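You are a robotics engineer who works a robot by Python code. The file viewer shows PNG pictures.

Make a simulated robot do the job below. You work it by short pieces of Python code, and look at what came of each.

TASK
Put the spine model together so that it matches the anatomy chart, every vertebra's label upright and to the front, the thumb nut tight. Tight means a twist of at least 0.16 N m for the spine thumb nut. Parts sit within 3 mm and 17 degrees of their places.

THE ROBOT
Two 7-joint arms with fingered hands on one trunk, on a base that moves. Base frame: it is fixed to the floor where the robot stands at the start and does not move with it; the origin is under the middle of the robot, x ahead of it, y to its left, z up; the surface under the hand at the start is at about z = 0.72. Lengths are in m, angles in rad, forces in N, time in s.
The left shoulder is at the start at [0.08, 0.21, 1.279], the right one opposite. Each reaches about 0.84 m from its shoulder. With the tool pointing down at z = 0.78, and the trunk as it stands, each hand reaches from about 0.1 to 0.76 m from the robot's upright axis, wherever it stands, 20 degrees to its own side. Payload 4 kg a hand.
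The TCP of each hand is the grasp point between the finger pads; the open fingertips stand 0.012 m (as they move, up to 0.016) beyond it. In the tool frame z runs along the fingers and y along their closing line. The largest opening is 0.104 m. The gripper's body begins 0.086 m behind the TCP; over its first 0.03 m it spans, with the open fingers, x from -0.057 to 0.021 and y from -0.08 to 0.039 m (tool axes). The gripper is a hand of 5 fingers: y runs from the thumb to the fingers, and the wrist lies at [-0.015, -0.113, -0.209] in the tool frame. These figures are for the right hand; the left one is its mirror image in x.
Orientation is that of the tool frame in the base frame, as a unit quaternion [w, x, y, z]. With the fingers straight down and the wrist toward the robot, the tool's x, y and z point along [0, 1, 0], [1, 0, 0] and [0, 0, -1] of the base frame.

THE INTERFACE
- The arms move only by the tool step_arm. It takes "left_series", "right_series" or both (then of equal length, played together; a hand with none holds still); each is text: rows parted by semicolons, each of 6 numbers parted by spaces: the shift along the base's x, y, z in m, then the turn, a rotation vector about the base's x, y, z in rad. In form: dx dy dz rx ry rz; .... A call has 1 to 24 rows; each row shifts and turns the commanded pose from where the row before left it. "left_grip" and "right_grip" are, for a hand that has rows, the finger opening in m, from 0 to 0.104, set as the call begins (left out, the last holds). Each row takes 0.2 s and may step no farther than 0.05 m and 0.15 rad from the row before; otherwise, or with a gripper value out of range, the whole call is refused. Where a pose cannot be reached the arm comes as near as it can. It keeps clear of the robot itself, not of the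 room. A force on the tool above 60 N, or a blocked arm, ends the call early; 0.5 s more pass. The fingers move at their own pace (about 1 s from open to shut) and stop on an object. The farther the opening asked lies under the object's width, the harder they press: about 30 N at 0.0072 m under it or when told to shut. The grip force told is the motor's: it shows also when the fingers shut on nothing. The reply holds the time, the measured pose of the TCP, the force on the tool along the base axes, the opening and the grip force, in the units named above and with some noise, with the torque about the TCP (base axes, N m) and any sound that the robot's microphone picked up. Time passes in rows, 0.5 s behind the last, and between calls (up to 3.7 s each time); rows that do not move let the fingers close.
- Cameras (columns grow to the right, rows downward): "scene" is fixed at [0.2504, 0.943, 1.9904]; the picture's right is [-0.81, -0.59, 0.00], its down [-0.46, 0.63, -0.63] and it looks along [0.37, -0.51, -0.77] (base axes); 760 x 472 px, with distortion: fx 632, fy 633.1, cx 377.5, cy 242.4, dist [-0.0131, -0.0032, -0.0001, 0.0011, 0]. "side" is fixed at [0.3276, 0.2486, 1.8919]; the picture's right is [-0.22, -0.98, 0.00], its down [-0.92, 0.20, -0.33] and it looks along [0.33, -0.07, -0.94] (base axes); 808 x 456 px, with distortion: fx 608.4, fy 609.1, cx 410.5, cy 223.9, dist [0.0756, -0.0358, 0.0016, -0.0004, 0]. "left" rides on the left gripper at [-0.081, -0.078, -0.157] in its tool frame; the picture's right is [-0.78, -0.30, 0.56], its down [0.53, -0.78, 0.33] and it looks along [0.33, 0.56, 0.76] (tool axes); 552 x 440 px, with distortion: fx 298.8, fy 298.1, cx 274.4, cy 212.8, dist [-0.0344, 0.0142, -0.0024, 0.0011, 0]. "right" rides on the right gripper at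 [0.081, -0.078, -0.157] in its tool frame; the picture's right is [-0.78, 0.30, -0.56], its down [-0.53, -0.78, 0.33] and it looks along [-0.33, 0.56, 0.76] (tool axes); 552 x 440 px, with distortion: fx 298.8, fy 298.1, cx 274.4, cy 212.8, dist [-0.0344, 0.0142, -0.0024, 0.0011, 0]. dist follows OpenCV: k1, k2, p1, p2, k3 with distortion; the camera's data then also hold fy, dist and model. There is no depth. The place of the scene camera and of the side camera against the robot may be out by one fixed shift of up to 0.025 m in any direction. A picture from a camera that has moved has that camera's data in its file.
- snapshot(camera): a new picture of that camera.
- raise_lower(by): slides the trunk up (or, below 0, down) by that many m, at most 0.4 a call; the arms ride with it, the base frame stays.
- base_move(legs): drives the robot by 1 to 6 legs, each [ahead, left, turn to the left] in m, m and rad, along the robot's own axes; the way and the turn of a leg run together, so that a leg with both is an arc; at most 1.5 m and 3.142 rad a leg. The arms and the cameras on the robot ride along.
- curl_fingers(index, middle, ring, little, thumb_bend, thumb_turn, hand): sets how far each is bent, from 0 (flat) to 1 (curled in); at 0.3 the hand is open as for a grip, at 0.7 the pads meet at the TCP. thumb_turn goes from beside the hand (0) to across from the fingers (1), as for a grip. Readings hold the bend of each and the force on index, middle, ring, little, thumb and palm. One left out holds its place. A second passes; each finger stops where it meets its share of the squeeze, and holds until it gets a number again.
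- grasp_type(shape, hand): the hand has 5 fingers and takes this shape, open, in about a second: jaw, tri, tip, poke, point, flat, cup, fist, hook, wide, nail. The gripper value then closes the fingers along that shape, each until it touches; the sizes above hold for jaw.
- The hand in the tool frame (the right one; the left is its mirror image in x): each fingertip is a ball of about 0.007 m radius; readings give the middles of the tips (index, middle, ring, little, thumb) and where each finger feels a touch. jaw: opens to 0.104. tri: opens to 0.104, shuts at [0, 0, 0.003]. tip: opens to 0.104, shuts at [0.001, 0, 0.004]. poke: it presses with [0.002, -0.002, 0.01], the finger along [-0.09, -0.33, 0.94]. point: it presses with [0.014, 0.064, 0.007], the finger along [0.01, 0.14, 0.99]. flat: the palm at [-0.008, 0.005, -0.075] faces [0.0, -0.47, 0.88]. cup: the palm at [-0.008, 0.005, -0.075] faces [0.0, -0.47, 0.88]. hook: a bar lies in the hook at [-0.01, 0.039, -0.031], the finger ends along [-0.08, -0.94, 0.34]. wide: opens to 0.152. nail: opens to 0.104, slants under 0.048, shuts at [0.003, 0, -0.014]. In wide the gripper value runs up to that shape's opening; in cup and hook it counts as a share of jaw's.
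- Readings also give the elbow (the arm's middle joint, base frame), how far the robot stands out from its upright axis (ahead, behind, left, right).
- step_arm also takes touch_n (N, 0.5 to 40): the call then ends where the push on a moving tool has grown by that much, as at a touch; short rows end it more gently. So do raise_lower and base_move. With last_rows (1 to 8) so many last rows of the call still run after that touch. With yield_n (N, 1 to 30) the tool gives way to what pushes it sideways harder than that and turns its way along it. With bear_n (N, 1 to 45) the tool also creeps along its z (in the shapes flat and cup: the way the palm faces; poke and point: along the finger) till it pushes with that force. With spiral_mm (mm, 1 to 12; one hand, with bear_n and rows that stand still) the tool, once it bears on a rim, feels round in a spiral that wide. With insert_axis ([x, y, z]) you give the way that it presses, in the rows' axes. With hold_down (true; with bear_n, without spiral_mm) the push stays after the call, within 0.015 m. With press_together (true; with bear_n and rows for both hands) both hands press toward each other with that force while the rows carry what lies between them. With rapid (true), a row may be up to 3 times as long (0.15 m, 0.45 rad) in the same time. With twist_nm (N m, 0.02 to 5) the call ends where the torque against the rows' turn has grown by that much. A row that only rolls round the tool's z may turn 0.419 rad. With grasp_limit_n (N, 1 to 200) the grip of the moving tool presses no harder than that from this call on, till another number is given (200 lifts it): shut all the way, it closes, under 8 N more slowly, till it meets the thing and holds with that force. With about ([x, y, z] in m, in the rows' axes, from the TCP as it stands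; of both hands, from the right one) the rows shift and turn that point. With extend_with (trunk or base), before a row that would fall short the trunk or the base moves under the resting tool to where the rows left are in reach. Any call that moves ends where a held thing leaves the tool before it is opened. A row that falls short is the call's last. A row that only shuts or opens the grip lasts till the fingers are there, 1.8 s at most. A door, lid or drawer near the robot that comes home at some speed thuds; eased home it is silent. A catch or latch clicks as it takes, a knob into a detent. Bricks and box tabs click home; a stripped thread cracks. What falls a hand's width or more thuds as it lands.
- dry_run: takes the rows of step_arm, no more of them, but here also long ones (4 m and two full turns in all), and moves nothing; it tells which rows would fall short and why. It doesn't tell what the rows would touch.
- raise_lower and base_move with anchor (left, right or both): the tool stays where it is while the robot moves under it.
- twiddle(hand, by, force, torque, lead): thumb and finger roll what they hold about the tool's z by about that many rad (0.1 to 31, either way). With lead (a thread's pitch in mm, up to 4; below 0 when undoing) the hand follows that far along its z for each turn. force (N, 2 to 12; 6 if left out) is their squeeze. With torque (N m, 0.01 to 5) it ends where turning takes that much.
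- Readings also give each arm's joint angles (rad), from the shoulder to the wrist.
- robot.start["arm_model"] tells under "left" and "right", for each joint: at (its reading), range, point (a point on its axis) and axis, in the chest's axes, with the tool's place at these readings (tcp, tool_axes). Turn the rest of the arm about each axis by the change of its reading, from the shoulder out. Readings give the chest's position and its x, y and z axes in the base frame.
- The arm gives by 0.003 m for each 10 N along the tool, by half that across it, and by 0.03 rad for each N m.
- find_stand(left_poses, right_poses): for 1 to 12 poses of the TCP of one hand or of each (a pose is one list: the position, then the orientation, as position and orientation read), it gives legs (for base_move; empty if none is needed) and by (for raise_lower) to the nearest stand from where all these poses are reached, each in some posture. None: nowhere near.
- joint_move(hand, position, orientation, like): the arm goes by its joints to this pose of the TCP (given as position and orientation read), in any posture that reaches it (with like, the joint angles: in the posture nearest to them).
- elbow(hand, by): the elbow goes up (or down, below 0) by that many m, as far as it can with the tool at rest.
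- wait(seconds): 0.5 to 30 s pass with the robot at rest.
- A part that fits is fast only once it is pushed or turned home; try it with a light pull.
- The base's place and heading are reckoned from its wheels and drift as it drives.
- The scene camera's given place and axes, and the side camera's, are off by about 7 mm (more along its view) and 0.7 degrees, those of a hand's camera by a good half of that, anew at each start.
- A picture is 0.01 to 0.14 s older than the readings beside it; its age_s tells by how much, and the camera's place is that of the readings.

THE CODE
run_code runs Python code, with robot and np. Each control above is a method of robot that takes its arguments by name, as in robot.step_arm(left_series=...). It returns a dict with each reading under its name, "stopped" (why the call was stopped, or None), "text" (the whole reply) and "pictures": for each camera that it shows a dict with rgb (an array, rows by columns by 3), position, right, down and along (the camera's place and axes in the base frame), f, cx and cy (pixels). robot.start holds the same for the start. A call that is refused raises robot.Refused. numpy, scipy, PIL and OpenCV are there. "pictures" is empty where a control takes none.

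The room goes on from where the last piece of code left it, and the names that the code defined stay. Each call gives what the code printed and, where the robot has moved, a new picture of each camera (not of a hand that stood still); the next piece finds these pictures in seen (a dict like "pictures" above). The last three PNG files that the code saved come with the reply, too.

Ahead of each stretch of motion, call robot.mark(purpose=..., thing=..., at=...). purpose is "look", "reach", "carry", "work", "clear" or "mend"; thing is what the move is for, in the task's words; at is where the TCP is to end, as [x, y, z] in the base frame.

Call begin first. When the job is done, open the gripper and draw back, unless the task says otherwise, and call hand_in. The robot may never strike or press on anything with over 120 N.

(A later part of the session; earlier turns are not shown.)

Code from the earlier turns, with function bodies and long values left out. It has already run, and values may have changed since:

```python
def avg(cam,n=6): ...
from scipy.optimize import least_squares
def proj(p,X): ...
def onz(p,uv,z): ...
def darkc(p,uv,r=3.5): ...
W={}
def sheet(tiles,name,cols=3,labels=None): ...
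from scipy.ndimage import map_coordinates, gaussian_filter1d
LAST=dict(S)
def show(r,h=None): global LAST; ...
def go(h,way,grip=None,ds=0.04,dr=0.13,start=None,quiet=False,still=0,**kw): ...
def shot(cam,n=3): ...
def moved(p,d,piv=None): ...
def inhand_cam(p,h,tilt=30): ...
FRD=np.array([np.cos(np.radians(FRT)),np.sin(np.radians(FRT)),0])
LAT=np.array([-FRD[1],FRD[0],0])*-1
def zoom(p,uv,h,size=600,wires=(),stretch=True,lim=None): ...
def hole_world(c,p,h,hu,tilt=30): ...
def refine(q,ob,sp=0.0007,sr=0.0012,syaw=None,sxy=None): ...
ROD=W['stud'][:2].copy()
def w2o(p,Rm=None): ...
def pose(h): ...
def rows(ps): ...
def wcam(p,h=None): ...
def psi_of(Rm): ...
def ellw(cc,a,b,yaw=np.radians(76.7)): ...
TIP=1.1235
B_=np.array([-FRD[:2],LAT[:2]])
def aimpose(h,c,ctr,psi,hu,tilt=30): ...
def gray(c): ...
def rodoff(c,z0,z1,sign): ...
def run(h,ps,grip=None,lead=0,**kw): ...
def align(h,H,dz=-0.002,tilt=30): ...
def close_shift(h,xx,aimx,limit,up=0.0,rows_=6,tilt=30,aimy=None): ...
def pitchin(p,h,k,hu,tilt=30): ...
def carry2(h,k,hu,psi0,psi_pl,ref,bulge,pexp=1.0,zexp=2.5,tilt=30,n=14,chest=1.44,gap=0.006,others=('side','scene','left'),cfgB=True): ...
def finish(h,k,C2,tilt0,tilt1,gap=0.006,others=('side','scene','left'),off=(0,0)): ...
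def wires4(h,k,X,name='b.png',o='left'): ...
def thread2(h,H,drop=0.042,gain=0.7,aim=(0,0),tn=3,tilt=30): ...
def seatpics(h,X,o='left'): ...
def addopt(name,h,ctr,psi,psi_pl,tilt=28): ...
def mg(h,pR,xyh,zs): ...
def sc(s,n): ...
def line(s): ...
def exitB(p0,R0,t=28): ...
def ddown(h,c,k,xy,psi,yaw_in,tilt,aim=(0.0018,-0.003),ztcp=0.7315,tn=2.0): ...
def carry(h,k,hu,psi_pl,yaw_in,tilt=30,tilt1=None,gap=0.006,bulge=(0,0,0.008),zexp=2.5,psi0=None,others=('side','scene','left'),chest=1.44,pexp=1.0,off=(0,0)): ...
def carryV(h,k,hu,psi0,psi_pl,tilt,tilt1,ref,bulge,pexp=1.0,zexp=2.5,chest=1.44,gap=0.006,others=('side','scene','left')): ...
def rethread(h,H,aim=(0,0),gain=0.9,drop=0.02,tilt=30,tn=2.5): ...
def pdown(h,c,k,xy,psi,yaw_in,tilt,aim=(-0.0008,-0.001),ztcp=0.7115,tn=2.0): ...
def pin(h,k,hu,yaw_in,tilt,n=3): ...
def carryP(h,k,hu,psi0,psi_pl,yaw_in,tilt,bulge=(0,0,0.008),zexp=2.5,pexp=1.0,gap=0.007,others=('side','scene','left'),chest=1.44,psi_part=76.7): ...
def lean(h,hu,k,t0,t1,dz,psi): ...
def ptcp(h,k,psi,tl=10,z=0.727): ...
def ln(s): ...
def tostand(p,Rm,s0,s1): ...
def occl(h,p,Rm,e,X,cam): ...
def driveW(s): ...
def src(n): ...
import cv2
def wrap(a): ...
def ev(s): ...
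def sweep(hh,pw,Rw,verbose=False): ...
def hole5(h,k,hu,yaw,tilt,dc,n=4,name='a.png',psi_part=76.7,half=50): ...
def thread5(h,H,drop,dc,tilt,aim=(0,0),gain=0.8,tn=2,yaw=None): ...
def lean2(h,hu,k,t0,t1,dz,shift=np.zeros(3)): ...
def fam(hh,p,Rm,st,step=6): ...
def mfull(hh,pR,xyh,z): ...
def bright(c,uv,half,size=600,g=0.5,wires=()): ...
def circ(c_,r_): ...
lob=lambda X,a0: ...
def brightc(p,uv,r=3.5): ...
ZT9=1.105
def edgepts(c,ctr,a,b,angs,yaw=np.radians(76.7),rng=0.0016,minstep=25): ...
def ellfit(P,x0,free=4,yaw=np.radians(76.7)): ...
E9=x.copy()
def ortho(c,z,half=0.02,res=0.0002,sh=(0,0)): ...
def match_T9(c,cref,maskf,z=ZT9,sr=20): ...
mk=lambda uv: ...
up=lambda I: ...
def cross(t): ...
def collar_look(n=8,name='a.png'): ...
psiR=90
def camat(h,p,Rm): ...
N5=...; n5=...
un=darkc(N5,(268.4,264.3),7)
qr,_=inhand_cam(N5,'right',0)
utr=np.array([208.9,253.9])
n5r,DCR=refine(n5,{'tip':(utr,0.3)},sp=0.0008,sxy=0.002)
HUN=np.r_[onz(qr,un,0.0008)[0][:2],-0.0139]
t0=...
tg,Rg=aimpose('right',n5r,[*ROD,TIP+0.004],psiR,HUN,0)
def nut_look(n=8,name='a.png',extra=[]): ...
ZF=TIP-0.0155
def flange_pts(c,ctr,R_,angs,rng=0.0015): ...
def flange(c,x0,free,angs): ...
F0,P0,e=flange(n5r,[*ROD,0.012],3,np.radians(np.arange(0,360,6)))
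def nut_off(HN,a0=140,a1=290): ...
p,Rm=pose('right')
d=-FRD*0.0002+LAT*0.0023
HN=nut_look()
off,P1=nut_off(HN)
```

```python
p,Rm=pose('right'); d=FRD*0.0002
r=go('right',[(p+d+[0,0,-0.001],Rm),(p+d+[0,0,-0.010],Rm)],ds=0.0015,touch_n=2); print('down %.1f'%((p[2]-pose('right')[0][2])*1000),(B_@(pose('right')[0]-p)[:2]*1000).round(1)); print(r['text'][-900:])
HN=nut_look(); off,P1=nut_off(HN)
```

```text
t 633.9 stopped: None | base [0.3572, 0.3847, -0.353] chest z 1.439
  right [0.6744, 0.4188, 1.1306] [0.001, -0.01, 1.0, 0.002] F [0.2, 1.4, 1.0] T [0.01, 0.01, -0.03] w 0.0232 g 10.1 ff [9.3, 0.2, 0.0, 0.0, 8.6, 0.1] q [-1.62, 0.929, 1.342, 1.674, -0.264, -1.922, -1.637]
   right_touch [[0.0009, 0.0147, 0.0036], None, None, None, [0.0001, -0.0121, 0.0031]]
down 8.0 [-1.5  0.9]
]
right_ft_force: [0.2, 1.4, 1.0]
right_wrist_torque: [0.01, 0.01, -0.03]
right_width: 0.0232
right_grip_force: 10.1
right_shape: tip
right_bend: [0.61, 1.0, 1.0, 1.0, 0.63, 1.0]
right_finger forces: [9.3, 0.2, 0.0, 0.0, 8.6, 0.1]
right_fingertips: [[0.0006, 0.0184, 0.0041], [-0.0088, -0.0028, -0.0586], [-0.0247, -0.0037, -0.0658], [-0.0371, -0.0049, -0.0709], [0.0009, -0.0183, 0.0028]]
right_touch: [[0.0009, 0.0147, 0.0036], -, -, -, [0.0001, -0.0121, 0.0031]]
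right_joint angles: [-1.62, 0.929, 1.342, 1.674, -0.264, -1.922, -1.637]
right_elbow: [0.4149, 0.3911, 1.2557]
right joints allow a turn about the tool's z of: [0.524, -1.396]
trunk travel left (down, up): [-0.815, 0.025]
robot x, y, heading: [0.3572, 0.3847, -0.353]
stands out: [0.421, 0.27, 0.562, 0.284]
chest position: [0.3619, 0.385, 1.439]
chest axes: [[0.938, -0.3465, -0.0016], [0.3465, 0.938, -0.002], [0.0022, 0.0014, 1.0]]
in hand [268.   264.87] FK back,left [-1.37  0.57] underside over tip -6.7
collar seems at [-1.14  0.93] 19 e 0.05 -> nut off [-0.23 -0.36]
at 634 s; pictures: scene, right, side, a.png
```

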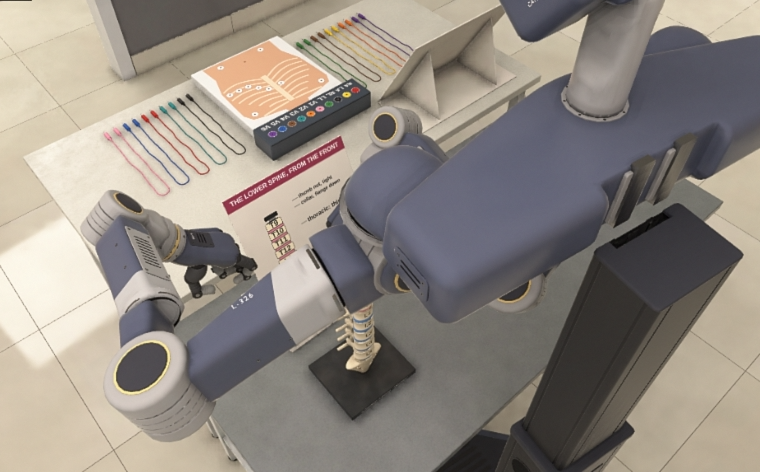

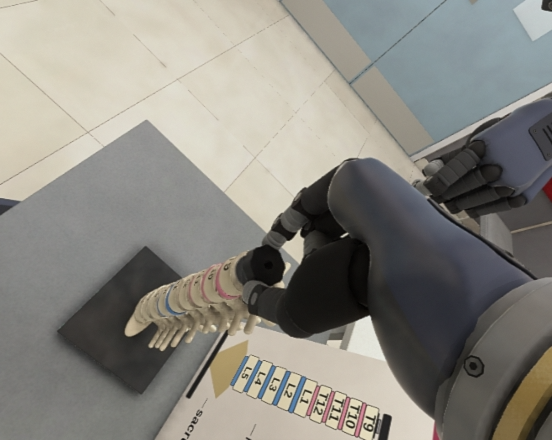

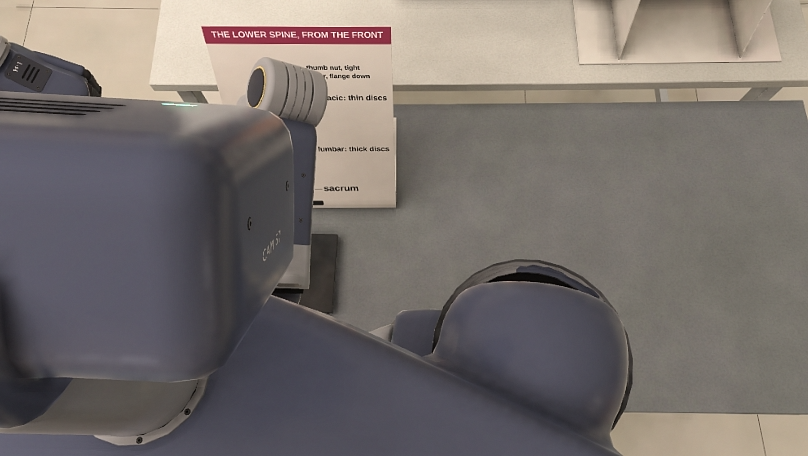

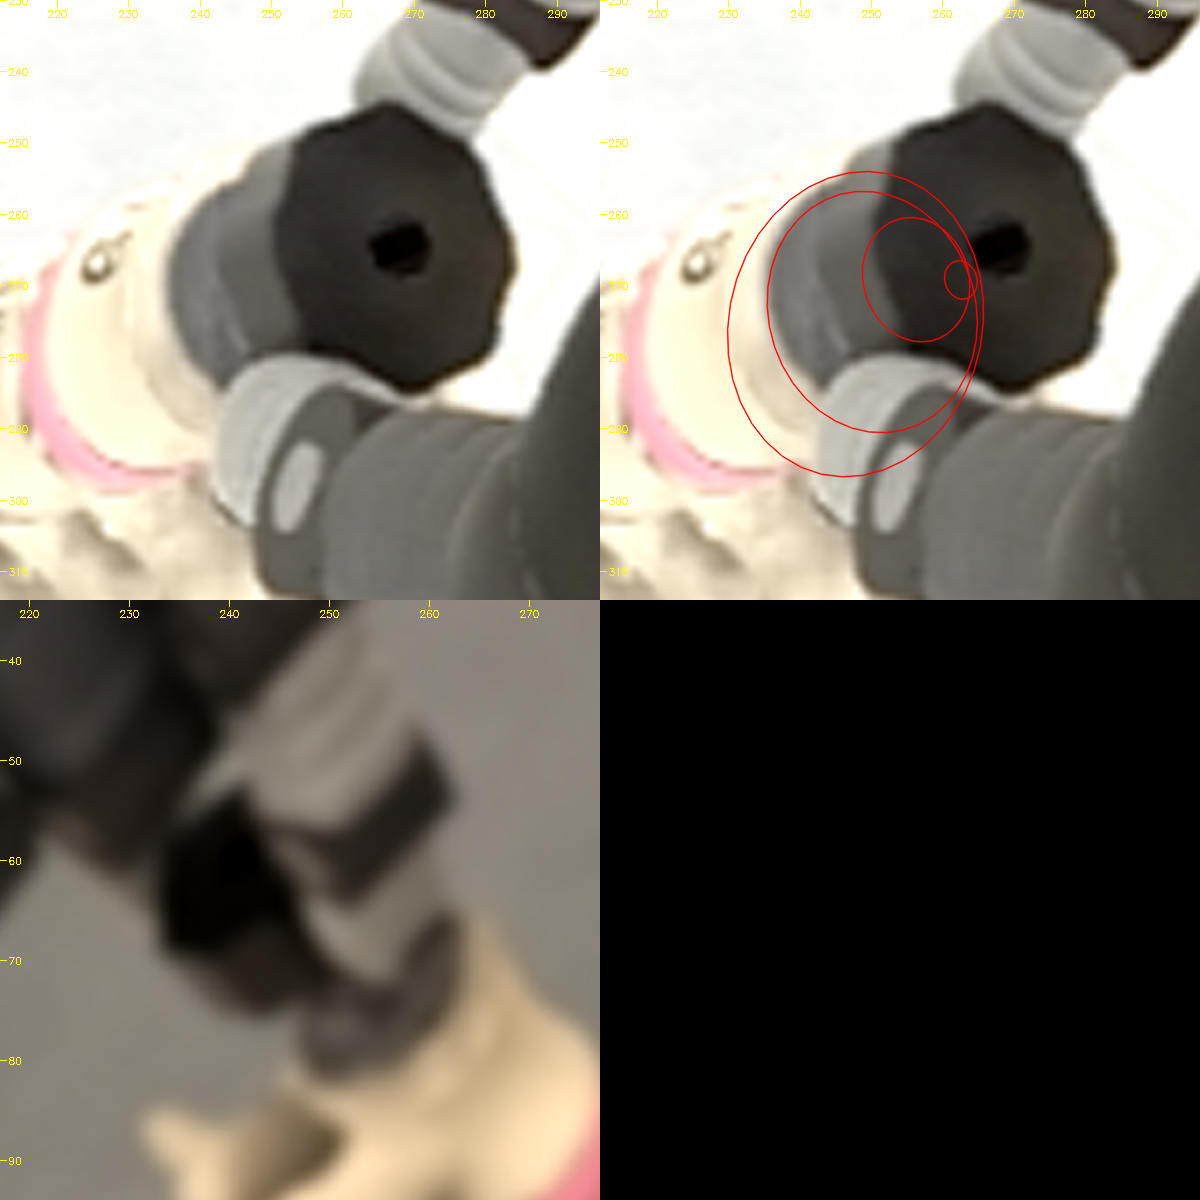

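```python
p,Rm=pose('right')
r=go('right',[(p+[0,0.0004,-0.005],Rm)],ds=0.001,touch_n=2.5); print('down %.1f'%((p[2]-pose('right')[0][2])*1000),(B_@(pose('right')[0]-p)[:2]*1000).round(1),r['right_fingertips'][0],r['right_fingertips'][4])
HN=nut_look(); off,P1=nut_off(HN)
```

```text
t 635.0 stopped: stopped in row 3 (right hand): the force on the tool changed by as much as was asked; the commanded pose now lies on the row's line, as far along as the tool got | base [0.3571, 0.3847, -0.353] chest z 1.439
  right [0.6744, 0.4188, 1.1308] [0.001, -0.01, 1.0, 0.001] F [0.2, 1.1, -0.2] T [-0.01, 0.0, -0.03] w 0.0232 g 9.9 ff [9.4, 0.0, 0.1, 0.1, 8.6, 0.0] q [-1.62, 0.929, 1.342, 1.674, -0.265, -1.923, -1.635]
   right_touch [[0.0005, 0.0154, 0.0033], None, None, None, [0.0004, -0.0114, 0.0028]]
down -0.2 [0. 0.] [0.0006, 0.0184, 0.0041] [0.0009, -0.0183, 0.0028]
in hand [267.81 265.  ] FK back,left [-1.42  0.39] underside over tip -6.5
collar seems at [-1.1   0.83] 21 e 0.08 -> nut off [-0.32 -0.45]
at 635 s; pictures: scene, side, a.png
```

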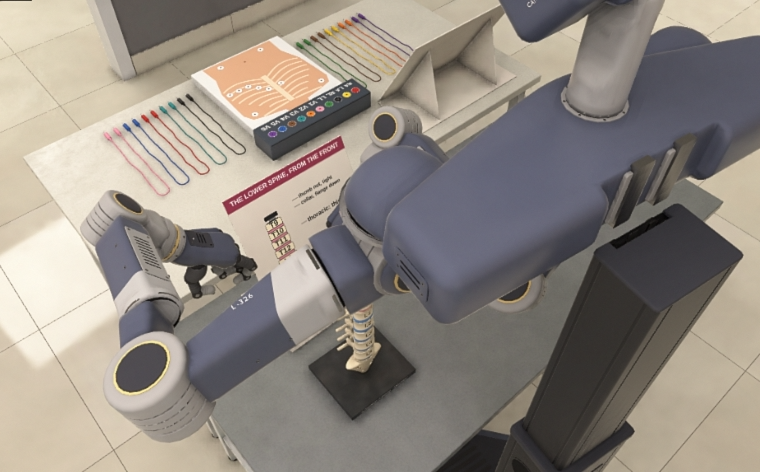

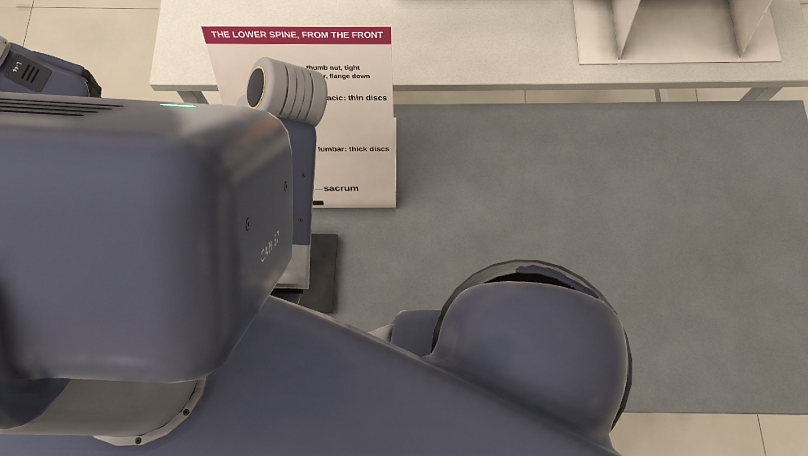

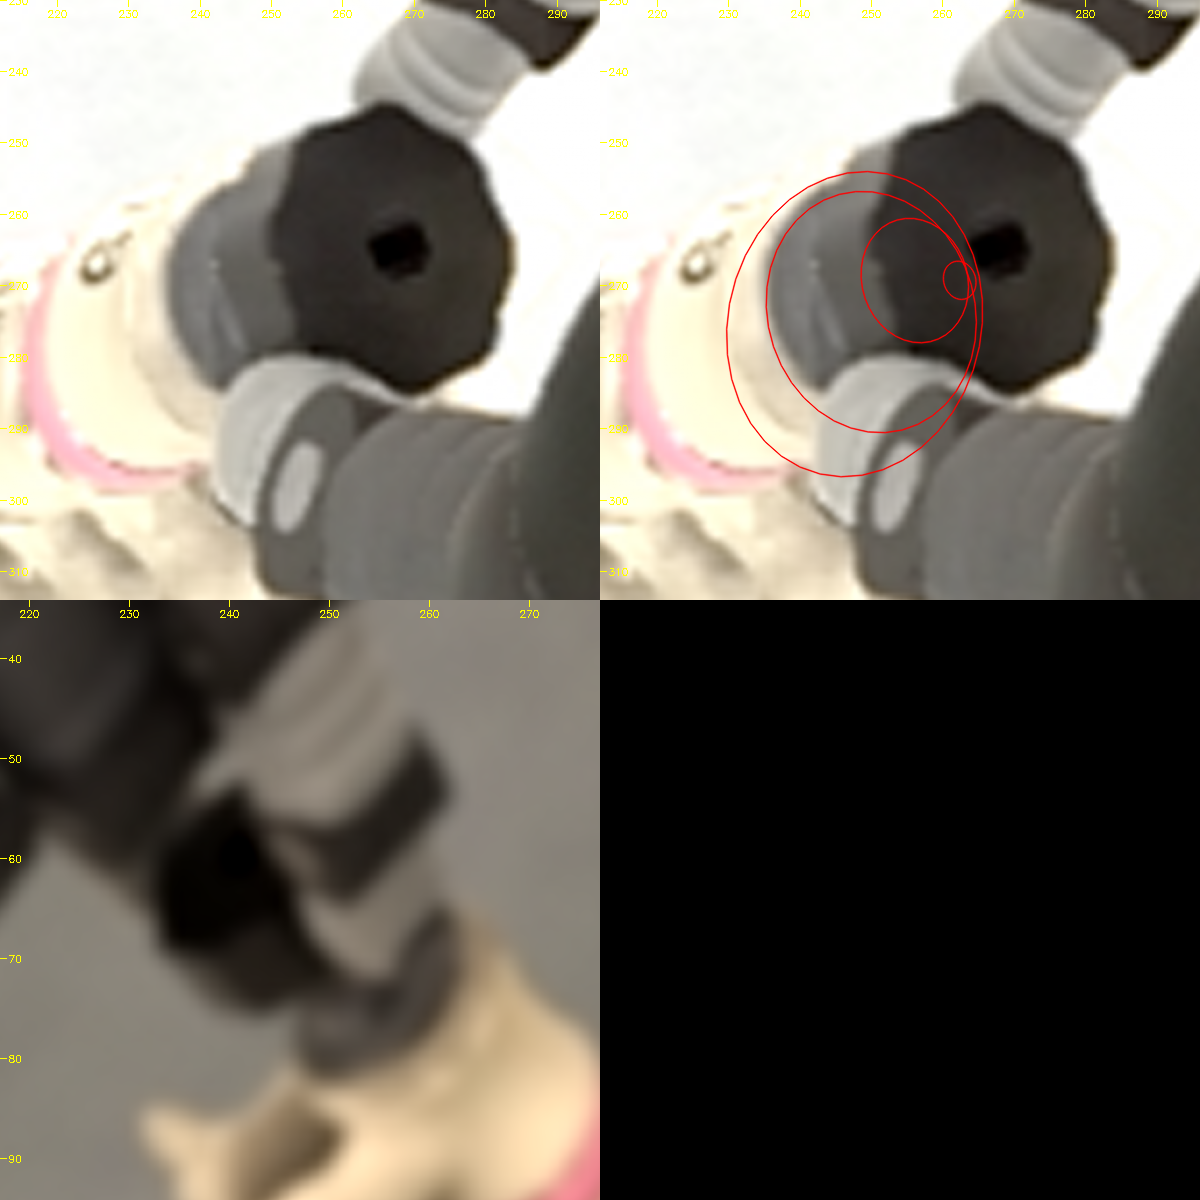

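```python
SC0=avg('scene',4); SD0=avg('side',4); p,Rm=pose('right')
robot.mark(purpose='work',thing='thumb nut',at=[float(v) for v in w2o(p-[0,0,0.004])])
r=robot.twiddle(hand='right',by=6.3,force=6,torque=0.2,lead=1.0); show(r,'right'); print(r['text'][:700]); print({k:v for k,v in r.items() if k not in LAST or 'roll' in k or 'turn' in k})
print('moved',(pose('right')[0]-p)*1000,psi_of(pose('right')[1]))
HN=nut_look()
```

```text
t 653.6 stopped: None | base [0.3571, 0.3847, -0.353] chest z 1.439
  right [0.6764, 0.4183, 1.1294] [0.001, -0.01, 1.0, 0.001] F [-0.2, 0.0, 0.8] T [0.0, 0.0, -0.01] w 0.0284 g 0.0 ff [0.1, 0.1, 0.1, 0.1, 0.0, 0.1] q [-1.62, 0.927, 1.344, 1.672, -0.264, -1.92, -1.635]
time_s: 653.6
left_position: [0.8169, 0.6056, 1.1341]
left_orientation: [0.0, 0.972, -0.233, 0.0]
left_ft_force: [0.0, -0.6, 0.2]
left_wrist_torque: [0.0, 0.02, 0.01]
left_width: 0.0304
left_grip_force: 0.1
left_shape: nail
left_bend: [0.7, 0.93, 0.95, 0.96, 0.5, 1.0]
left_finger forces: [0.0, 0.0, 0.0, 0.0, 0.1, 0.0]
left_fingertips: [[-0.0013, 0.0219, -0.0143], [0.0091, -0.0048, -0.0473], [0.0248, -0.0078, -0.056], [0.0355, -0.0083, -0.0608], [-0.0017, -0.0238, -0.0148]]
left_joint angles: [1.496, 1.374, -1.7, 1.503, 2.023, -1.508, -1.724]
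left_elbow: [0.6125, 0.8286, 1.3822]
right_position: [0.6764, 0.4183, 1.1294]
right_orientation: [0.001, -0.01, 1.0, 0.001]
right_ft_force: [-0.2, 0.0, 
{'fingers rolled': 6.336}
moved [ 1.9927 -0.5284 -1.4   ] 90.33081464392198
in hand [267.76 264.46] FK back,left [0.09 0.53] underside over tip -7.8
at 654 s; pictures: scene, right, side, a.png
```

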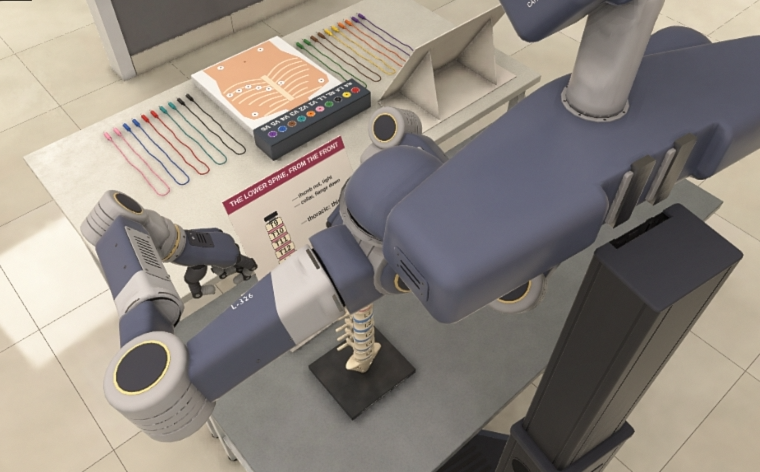

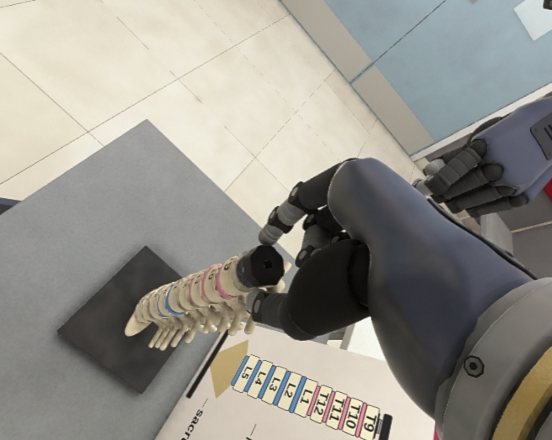

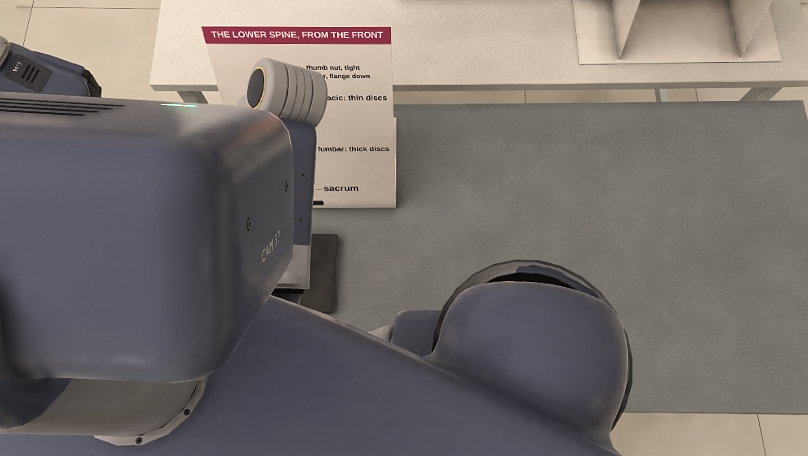

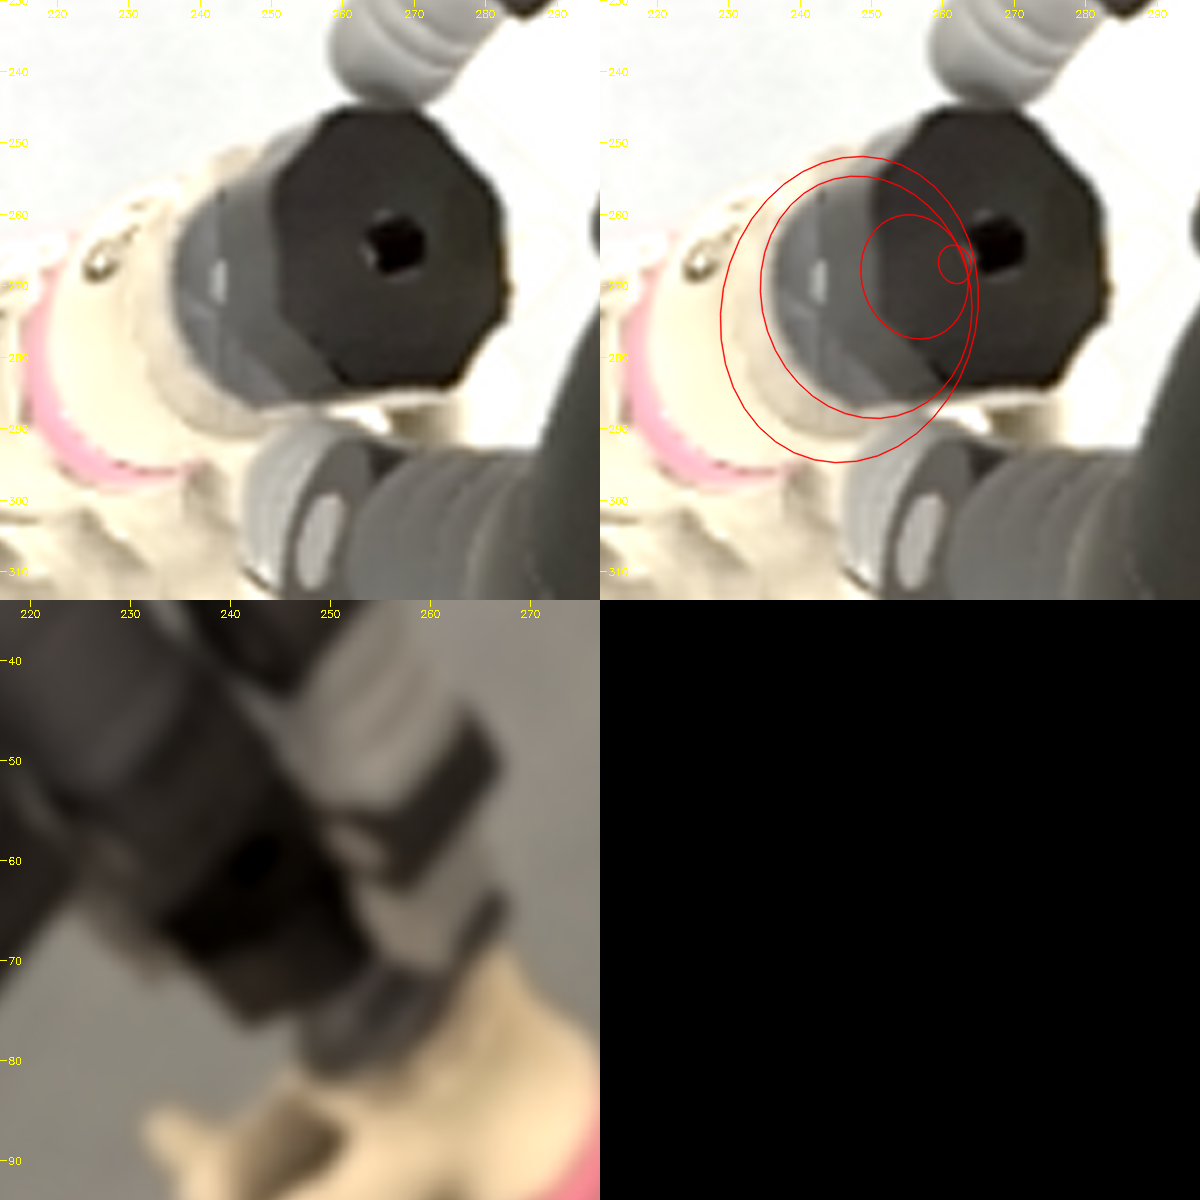

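```python
print(r['text'][700:])
def base_check():
    s1=avg('scene',4); d1=avg('side',4)
    a=np.abs(s1['f32']-SC0['f32']).mean(2); 
    return [zoom(SC0,(362,370),60,500),zoom(s1,(362,370),60,500),np.dstack([cv2.resize(np.clip(a[310:430,302:422]*6,0,255),(500,500))]*3)]
sheet(base_check(),'a.png',3)
```

```text
0.8]
right_wrist_torque: [0.0, 0.0, -0.01]
right_width: 0.0284
right_grip_force: 0.0
right_shape: tip
right_bend: [0.58, 0.96, 0.98, 0.99, 0.62, 1.0]
right_finger forces: [0.1, 0.1, 0.1, 0.1, 0.0, 0.1]
right_fingertips: [[0.0046, 0.0229, 0.0035], [-0.0093, -0.0033, -0.0504], [-0.0249, -0.007, -0.0594], [-0.036, -0.0072, -0.066], [-0.004, -0.0218, 0.0035]]
right_joint angles: [-1.62, 0.927, 1.344, 1.672, -0.264, -1.92, -1.635]
right_elbow: [0.4149, 0.3911, 1.2557]
trunk travel left (down, up): [-0.814, 0.026]
robot x, y, heading: [0.3571, 0.3847, -0.353]
stands out: [0.421, 0.27, 0.562, 0.284]
chest position: [0.3618, 0.3851, 1.439]
chest axes: [[0.938, -0.3465, -0.0015], [0.3465, 0.938, -0.0021], [0.0022, 0.0015, 1.0]]
fingers rolled: 6.336
strokes: 9
at 654 s; pictures: a.png
```

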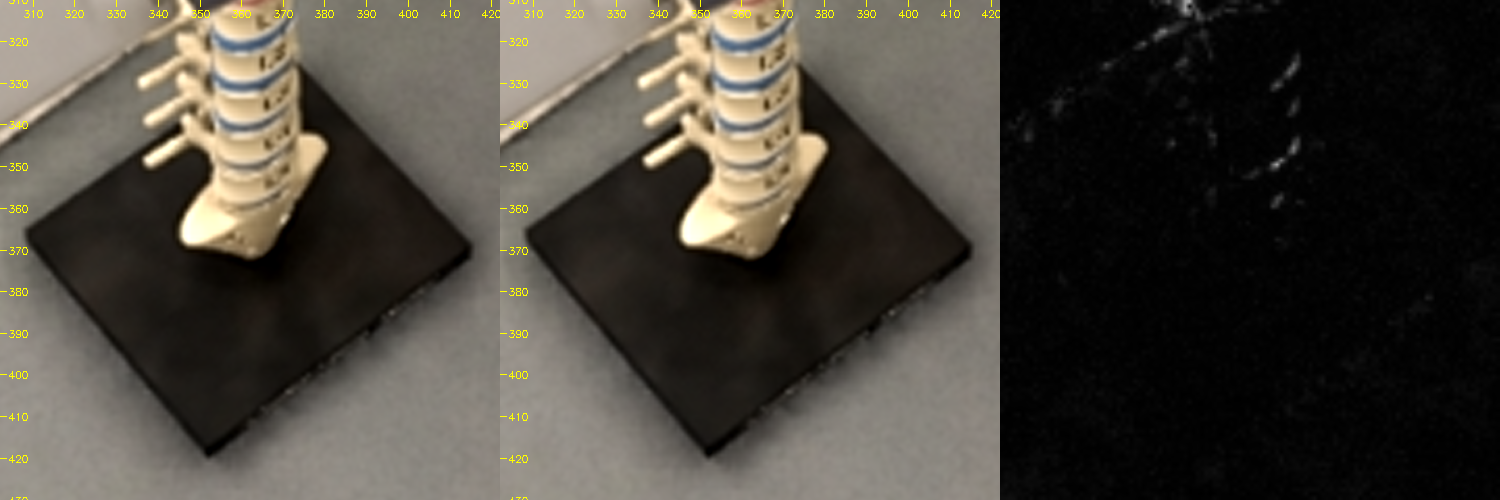

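```python
p,Rm=pose('right')
r=robot.twiddle(hand='right',by=20,force=6,torque=0.07,lead=1.0); show(r,'right'); print(r['text'][r['text'].find('chest axes'):])
print('moved',(pose('right')[0]-p)*1000,psi_of(pose('right')[1]))
HN=nut_look(); sheet(base_check(),'b.png',3)
```

```text
t 689.8 stopped: the twist at the wrist rose to the torque asked for | base [0.3571, 0.3847, -0.353] chest z 1.439
  right [0.6762, 0.4204, 1.1264] [0.001, -0.01, 1.0, 0.001] F [-1.0, -0.5, 0.2] T [-0.01, 0.01, 0.02] w 0.0333 g 0.0 ff [0.1, 0.1, 0.1, 0.0, 0.0, 0.0] q [-1.621, 0.922, 1.347, 1.667, -0.258, -1.913, -1.637]
chest axes: [[0.938, -0.3465, -0.0018], [0.3465, 0.938, -0.0023], [0.0025, 0.0016, 1.0]]
fingers rolled: 13.055
strokes: 17
stopped: the twist at the wrist rose to the torque asked for
moved [-0.1701  2.1026 -3.    ] 90.33081464392198
in hand [267.14 264.4 ] FK back,left [-0.66  2.11] underside over tip -11.0
at 690 s; pictures: scene, right, side, a.png, b.png
```

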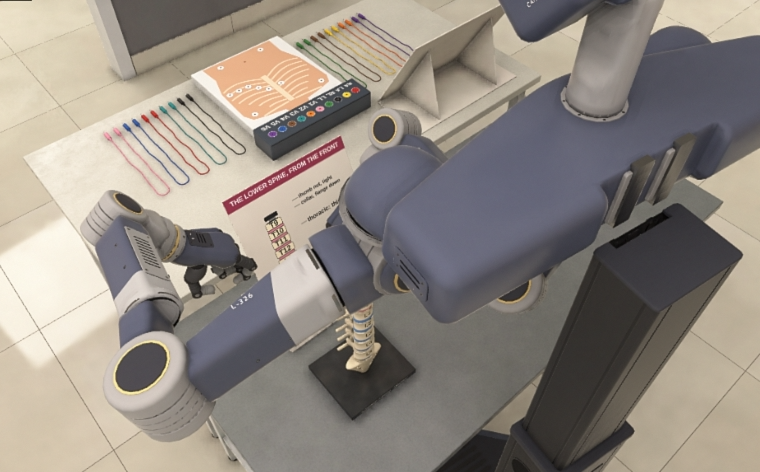

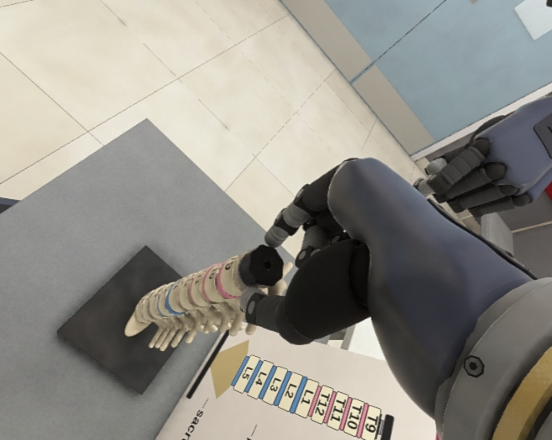

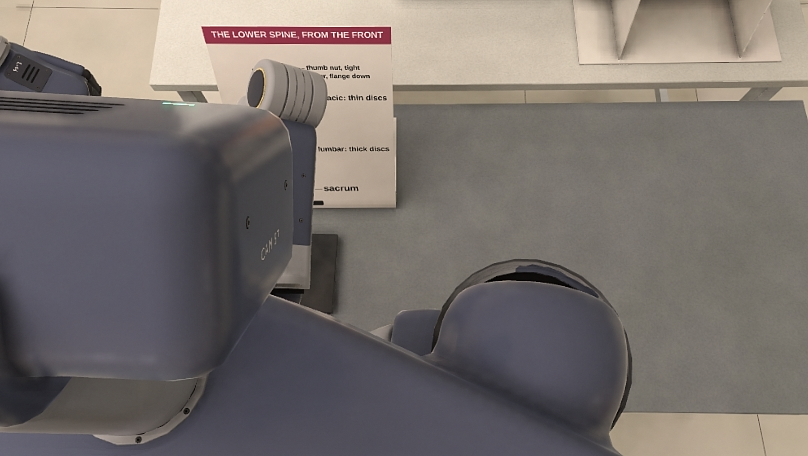

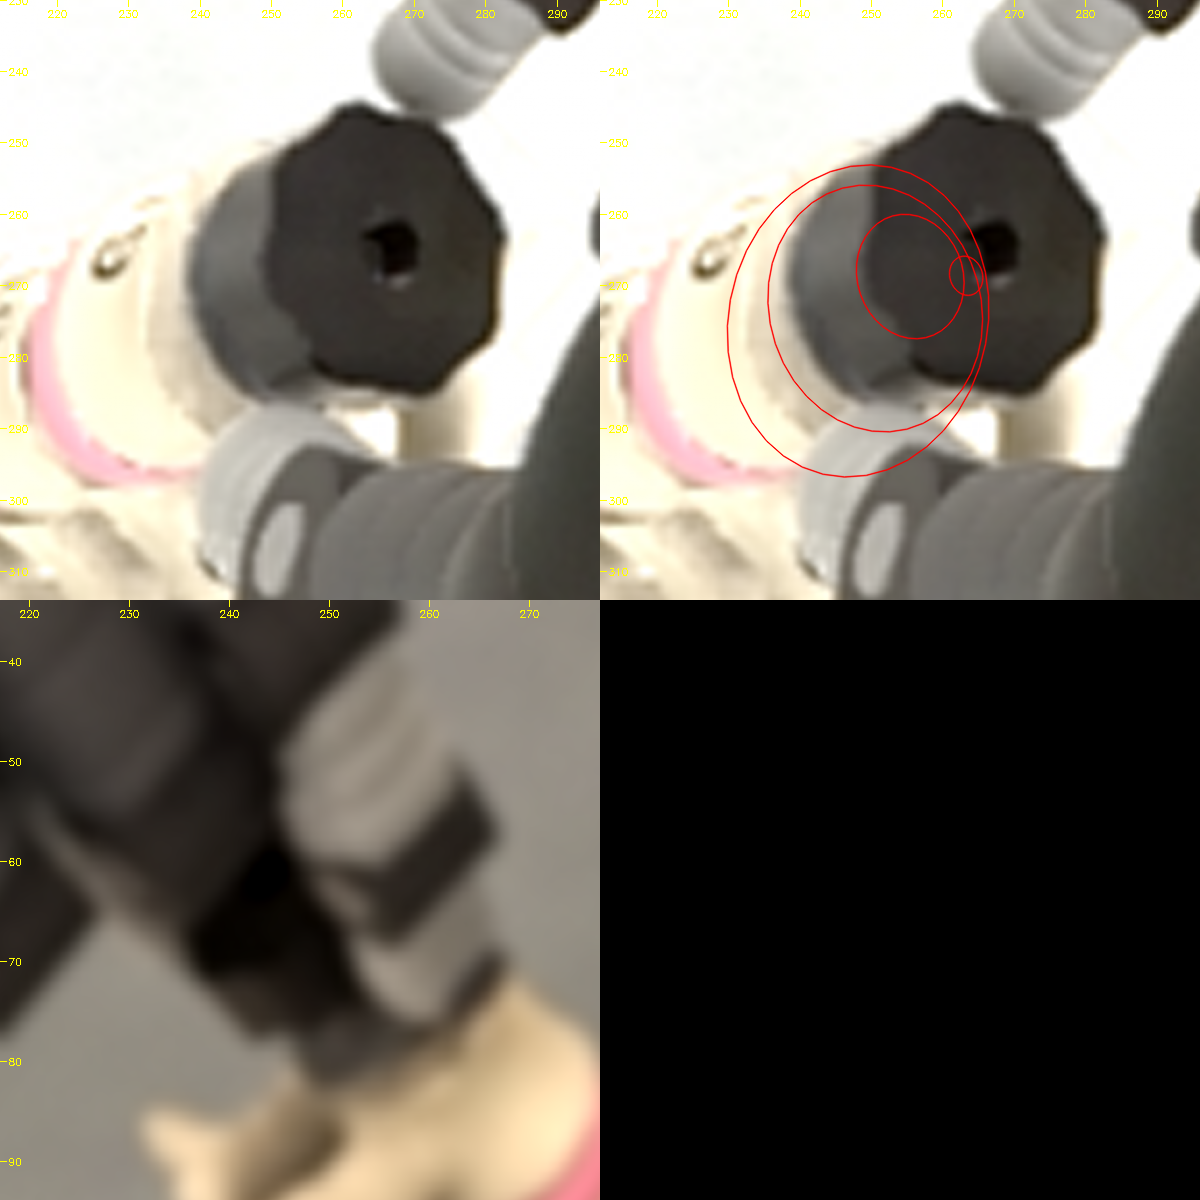

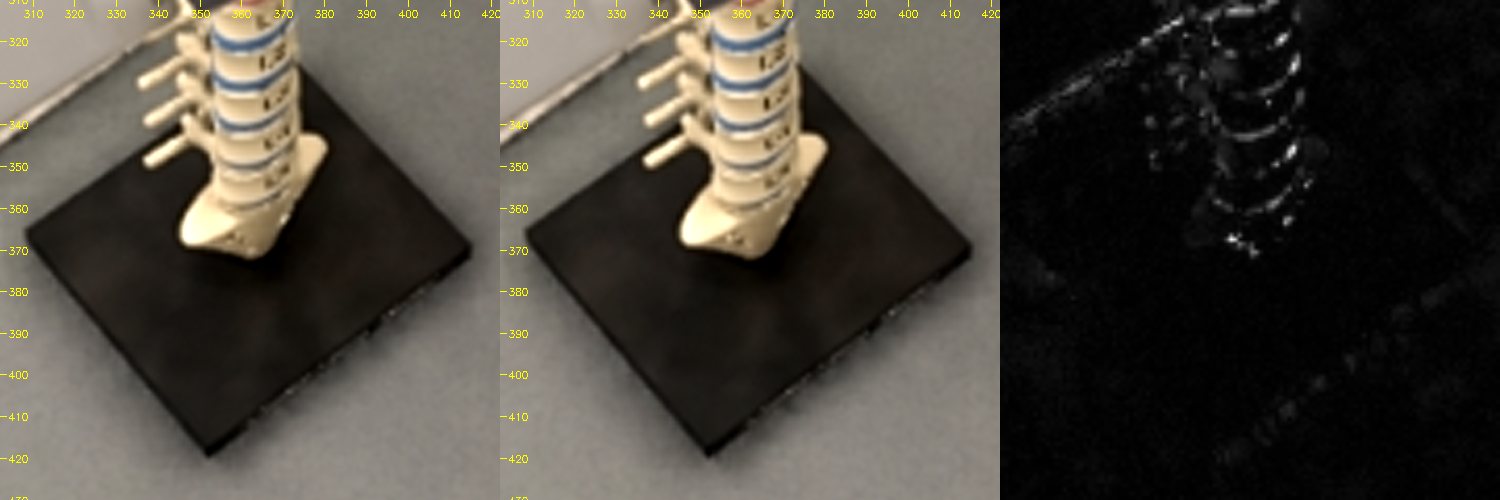

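```python
p,Rm=pose('right'); HN0=HN
r=robot.twiddle(hand='right',by=0.7,force=12,torque=0.22,lead=1.0); show(r,'right'); print(r['text'][r['text'].find('chest axes'):])
print('moved',(pose('right')[0]-p)*1000,psi_of(pose('right')[1]))
HN=nut_look(extra=[bright(HN0['c'],(254,272),42)]); sheet(base_check(),'b.png',3)
```

```text
t 700.9 stopped: None | base [0.3571, 0.3847, -0.353] chest z 1.439
  right [0.6757, 0.4203, 1.1265] [0.001, -0.01, 1.0, 0.001] F [-0.5, 0.2, -0.3] T [0.03, 0.0, 0.0] w 0.0311 g 0.0 ff [0.0, 0.1, 0.1, 0.1, 0.0, 0.0] q [-1.621, 0.922, 1.347, 1.669, -0.258, -1.913, -1.637]
chest axes: [[0.938, -0.3466, -0.0015], [0.3465, 0.938, -0.0022], [0.0022, 0.0015, 1.0]]
fingers rolled: 0.733
strokes: 4
moved [-0.5014 -0.0929  0.1   ] 90.33081464392198
in hand [268.05 264.5 ] FK back,left [-0.55  2.33] underside over tip -10.9
at 701 s; pictures: scene, side, a.png, b.png
```

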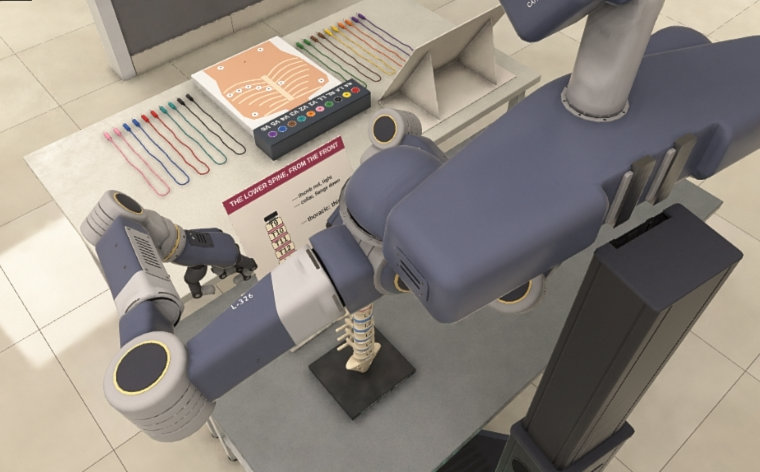

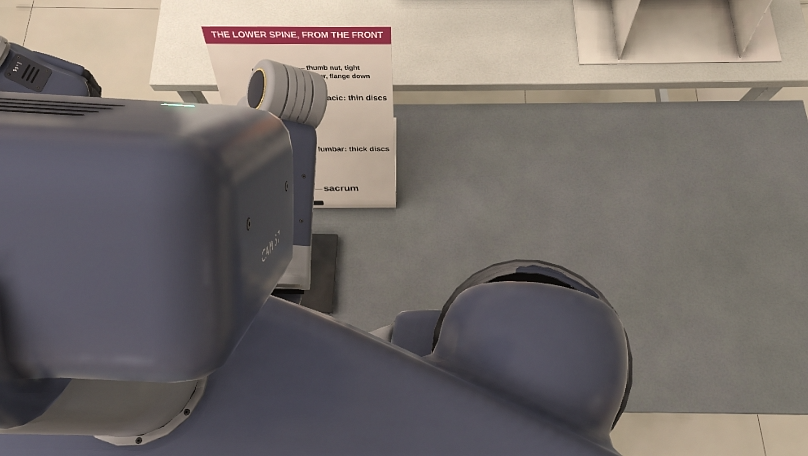

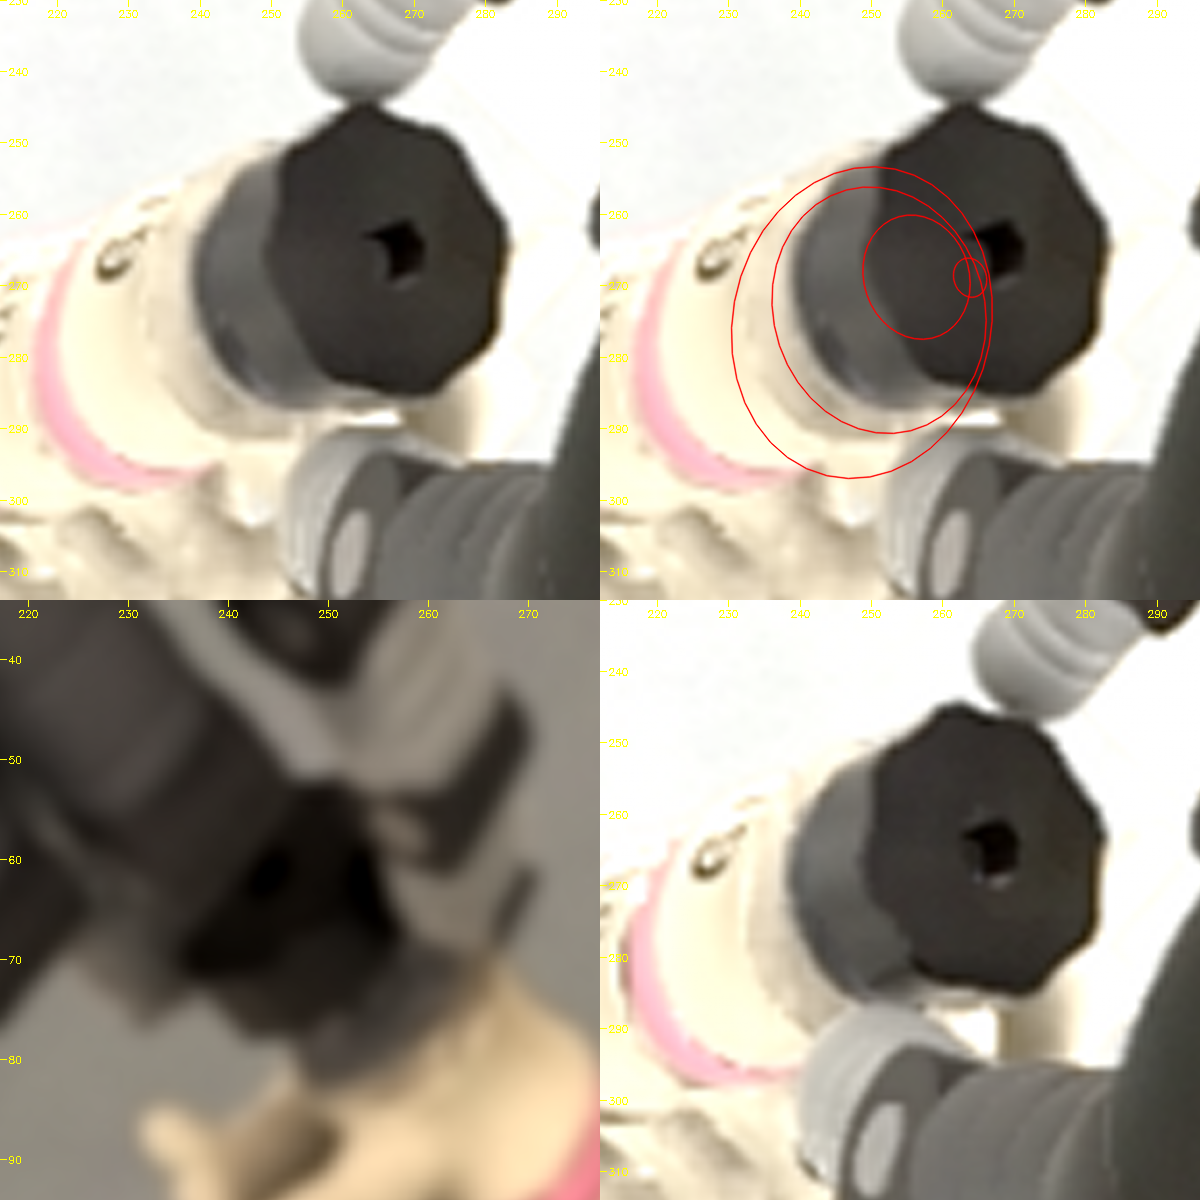

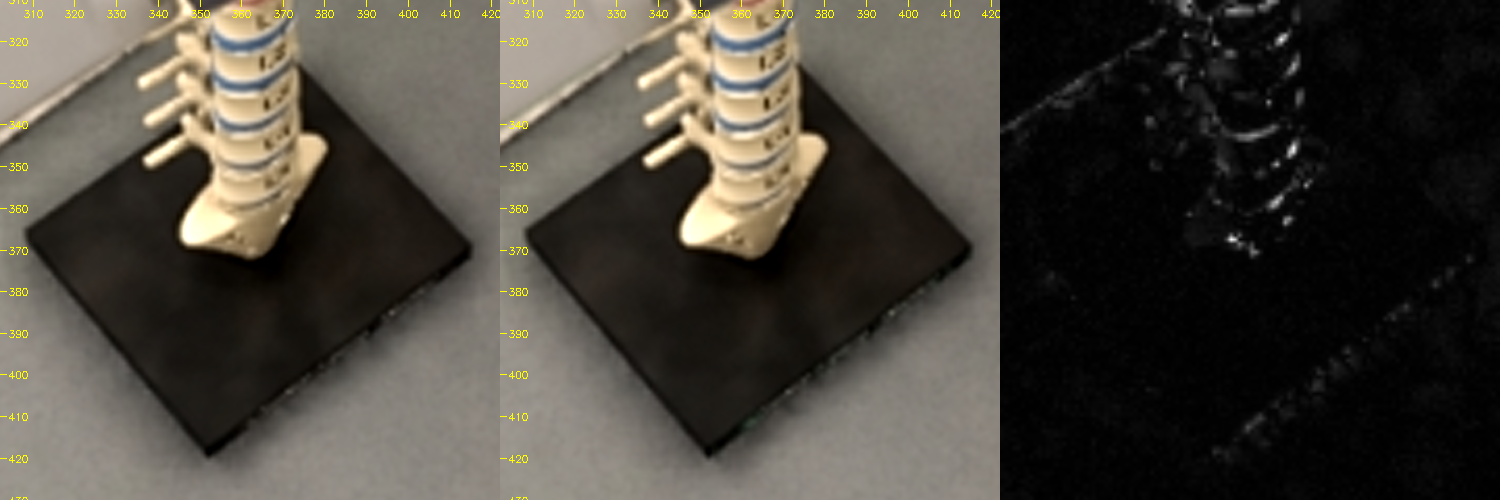

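```python
p,Rm=pose('right'); HN0=HN
r=robot.twiddle(hand='right',by=2.0,force=12,torque=0.22,lead=1.0); show(r,'right'); print(r['text'][r['text'].find('chest axes'):])
print('moved',(pose('right')[0]-p)*1000,psi_of(pose('right')[1]))
HN=nut_look(extra=[bright(HN0['c'],(254,272),42)]); sheet(base_check(),'b.png',3)
```

```text
t 717.8 stopped: None | base [0.3571, 0.3847, -0.353] chest z 1.439
  right [0.6758, 0.4193, 1.1274] [0.001, -0.01, 1.0, 0.001] F [-0.2, 0.0, -0.7] T [0.02, 0.03, 0.02] w 0.0287 g 0.0 ff [0.0, 0.0, 0.1, 0.1, 0.0, 0.0] q [-1.621, 0.922, 1.347, 1.669, -0.258, -1.913, -1.637]
chest axes: [[0.938, -0.3465, -0.0015], [0.3465, 0.938, -0.0021], [0.0021, 0.0015, 1.0]]
fingers rolled: 2.077
strokes: 7
moved [ 0.0858 -1.0013  0.9   ] 90.33081464392198
in hand [268.85 266.59] FK back,left [0.72 0.65] underside over tip -10.1
at 718 s; pictures: scene, side, a.png, b.png
```

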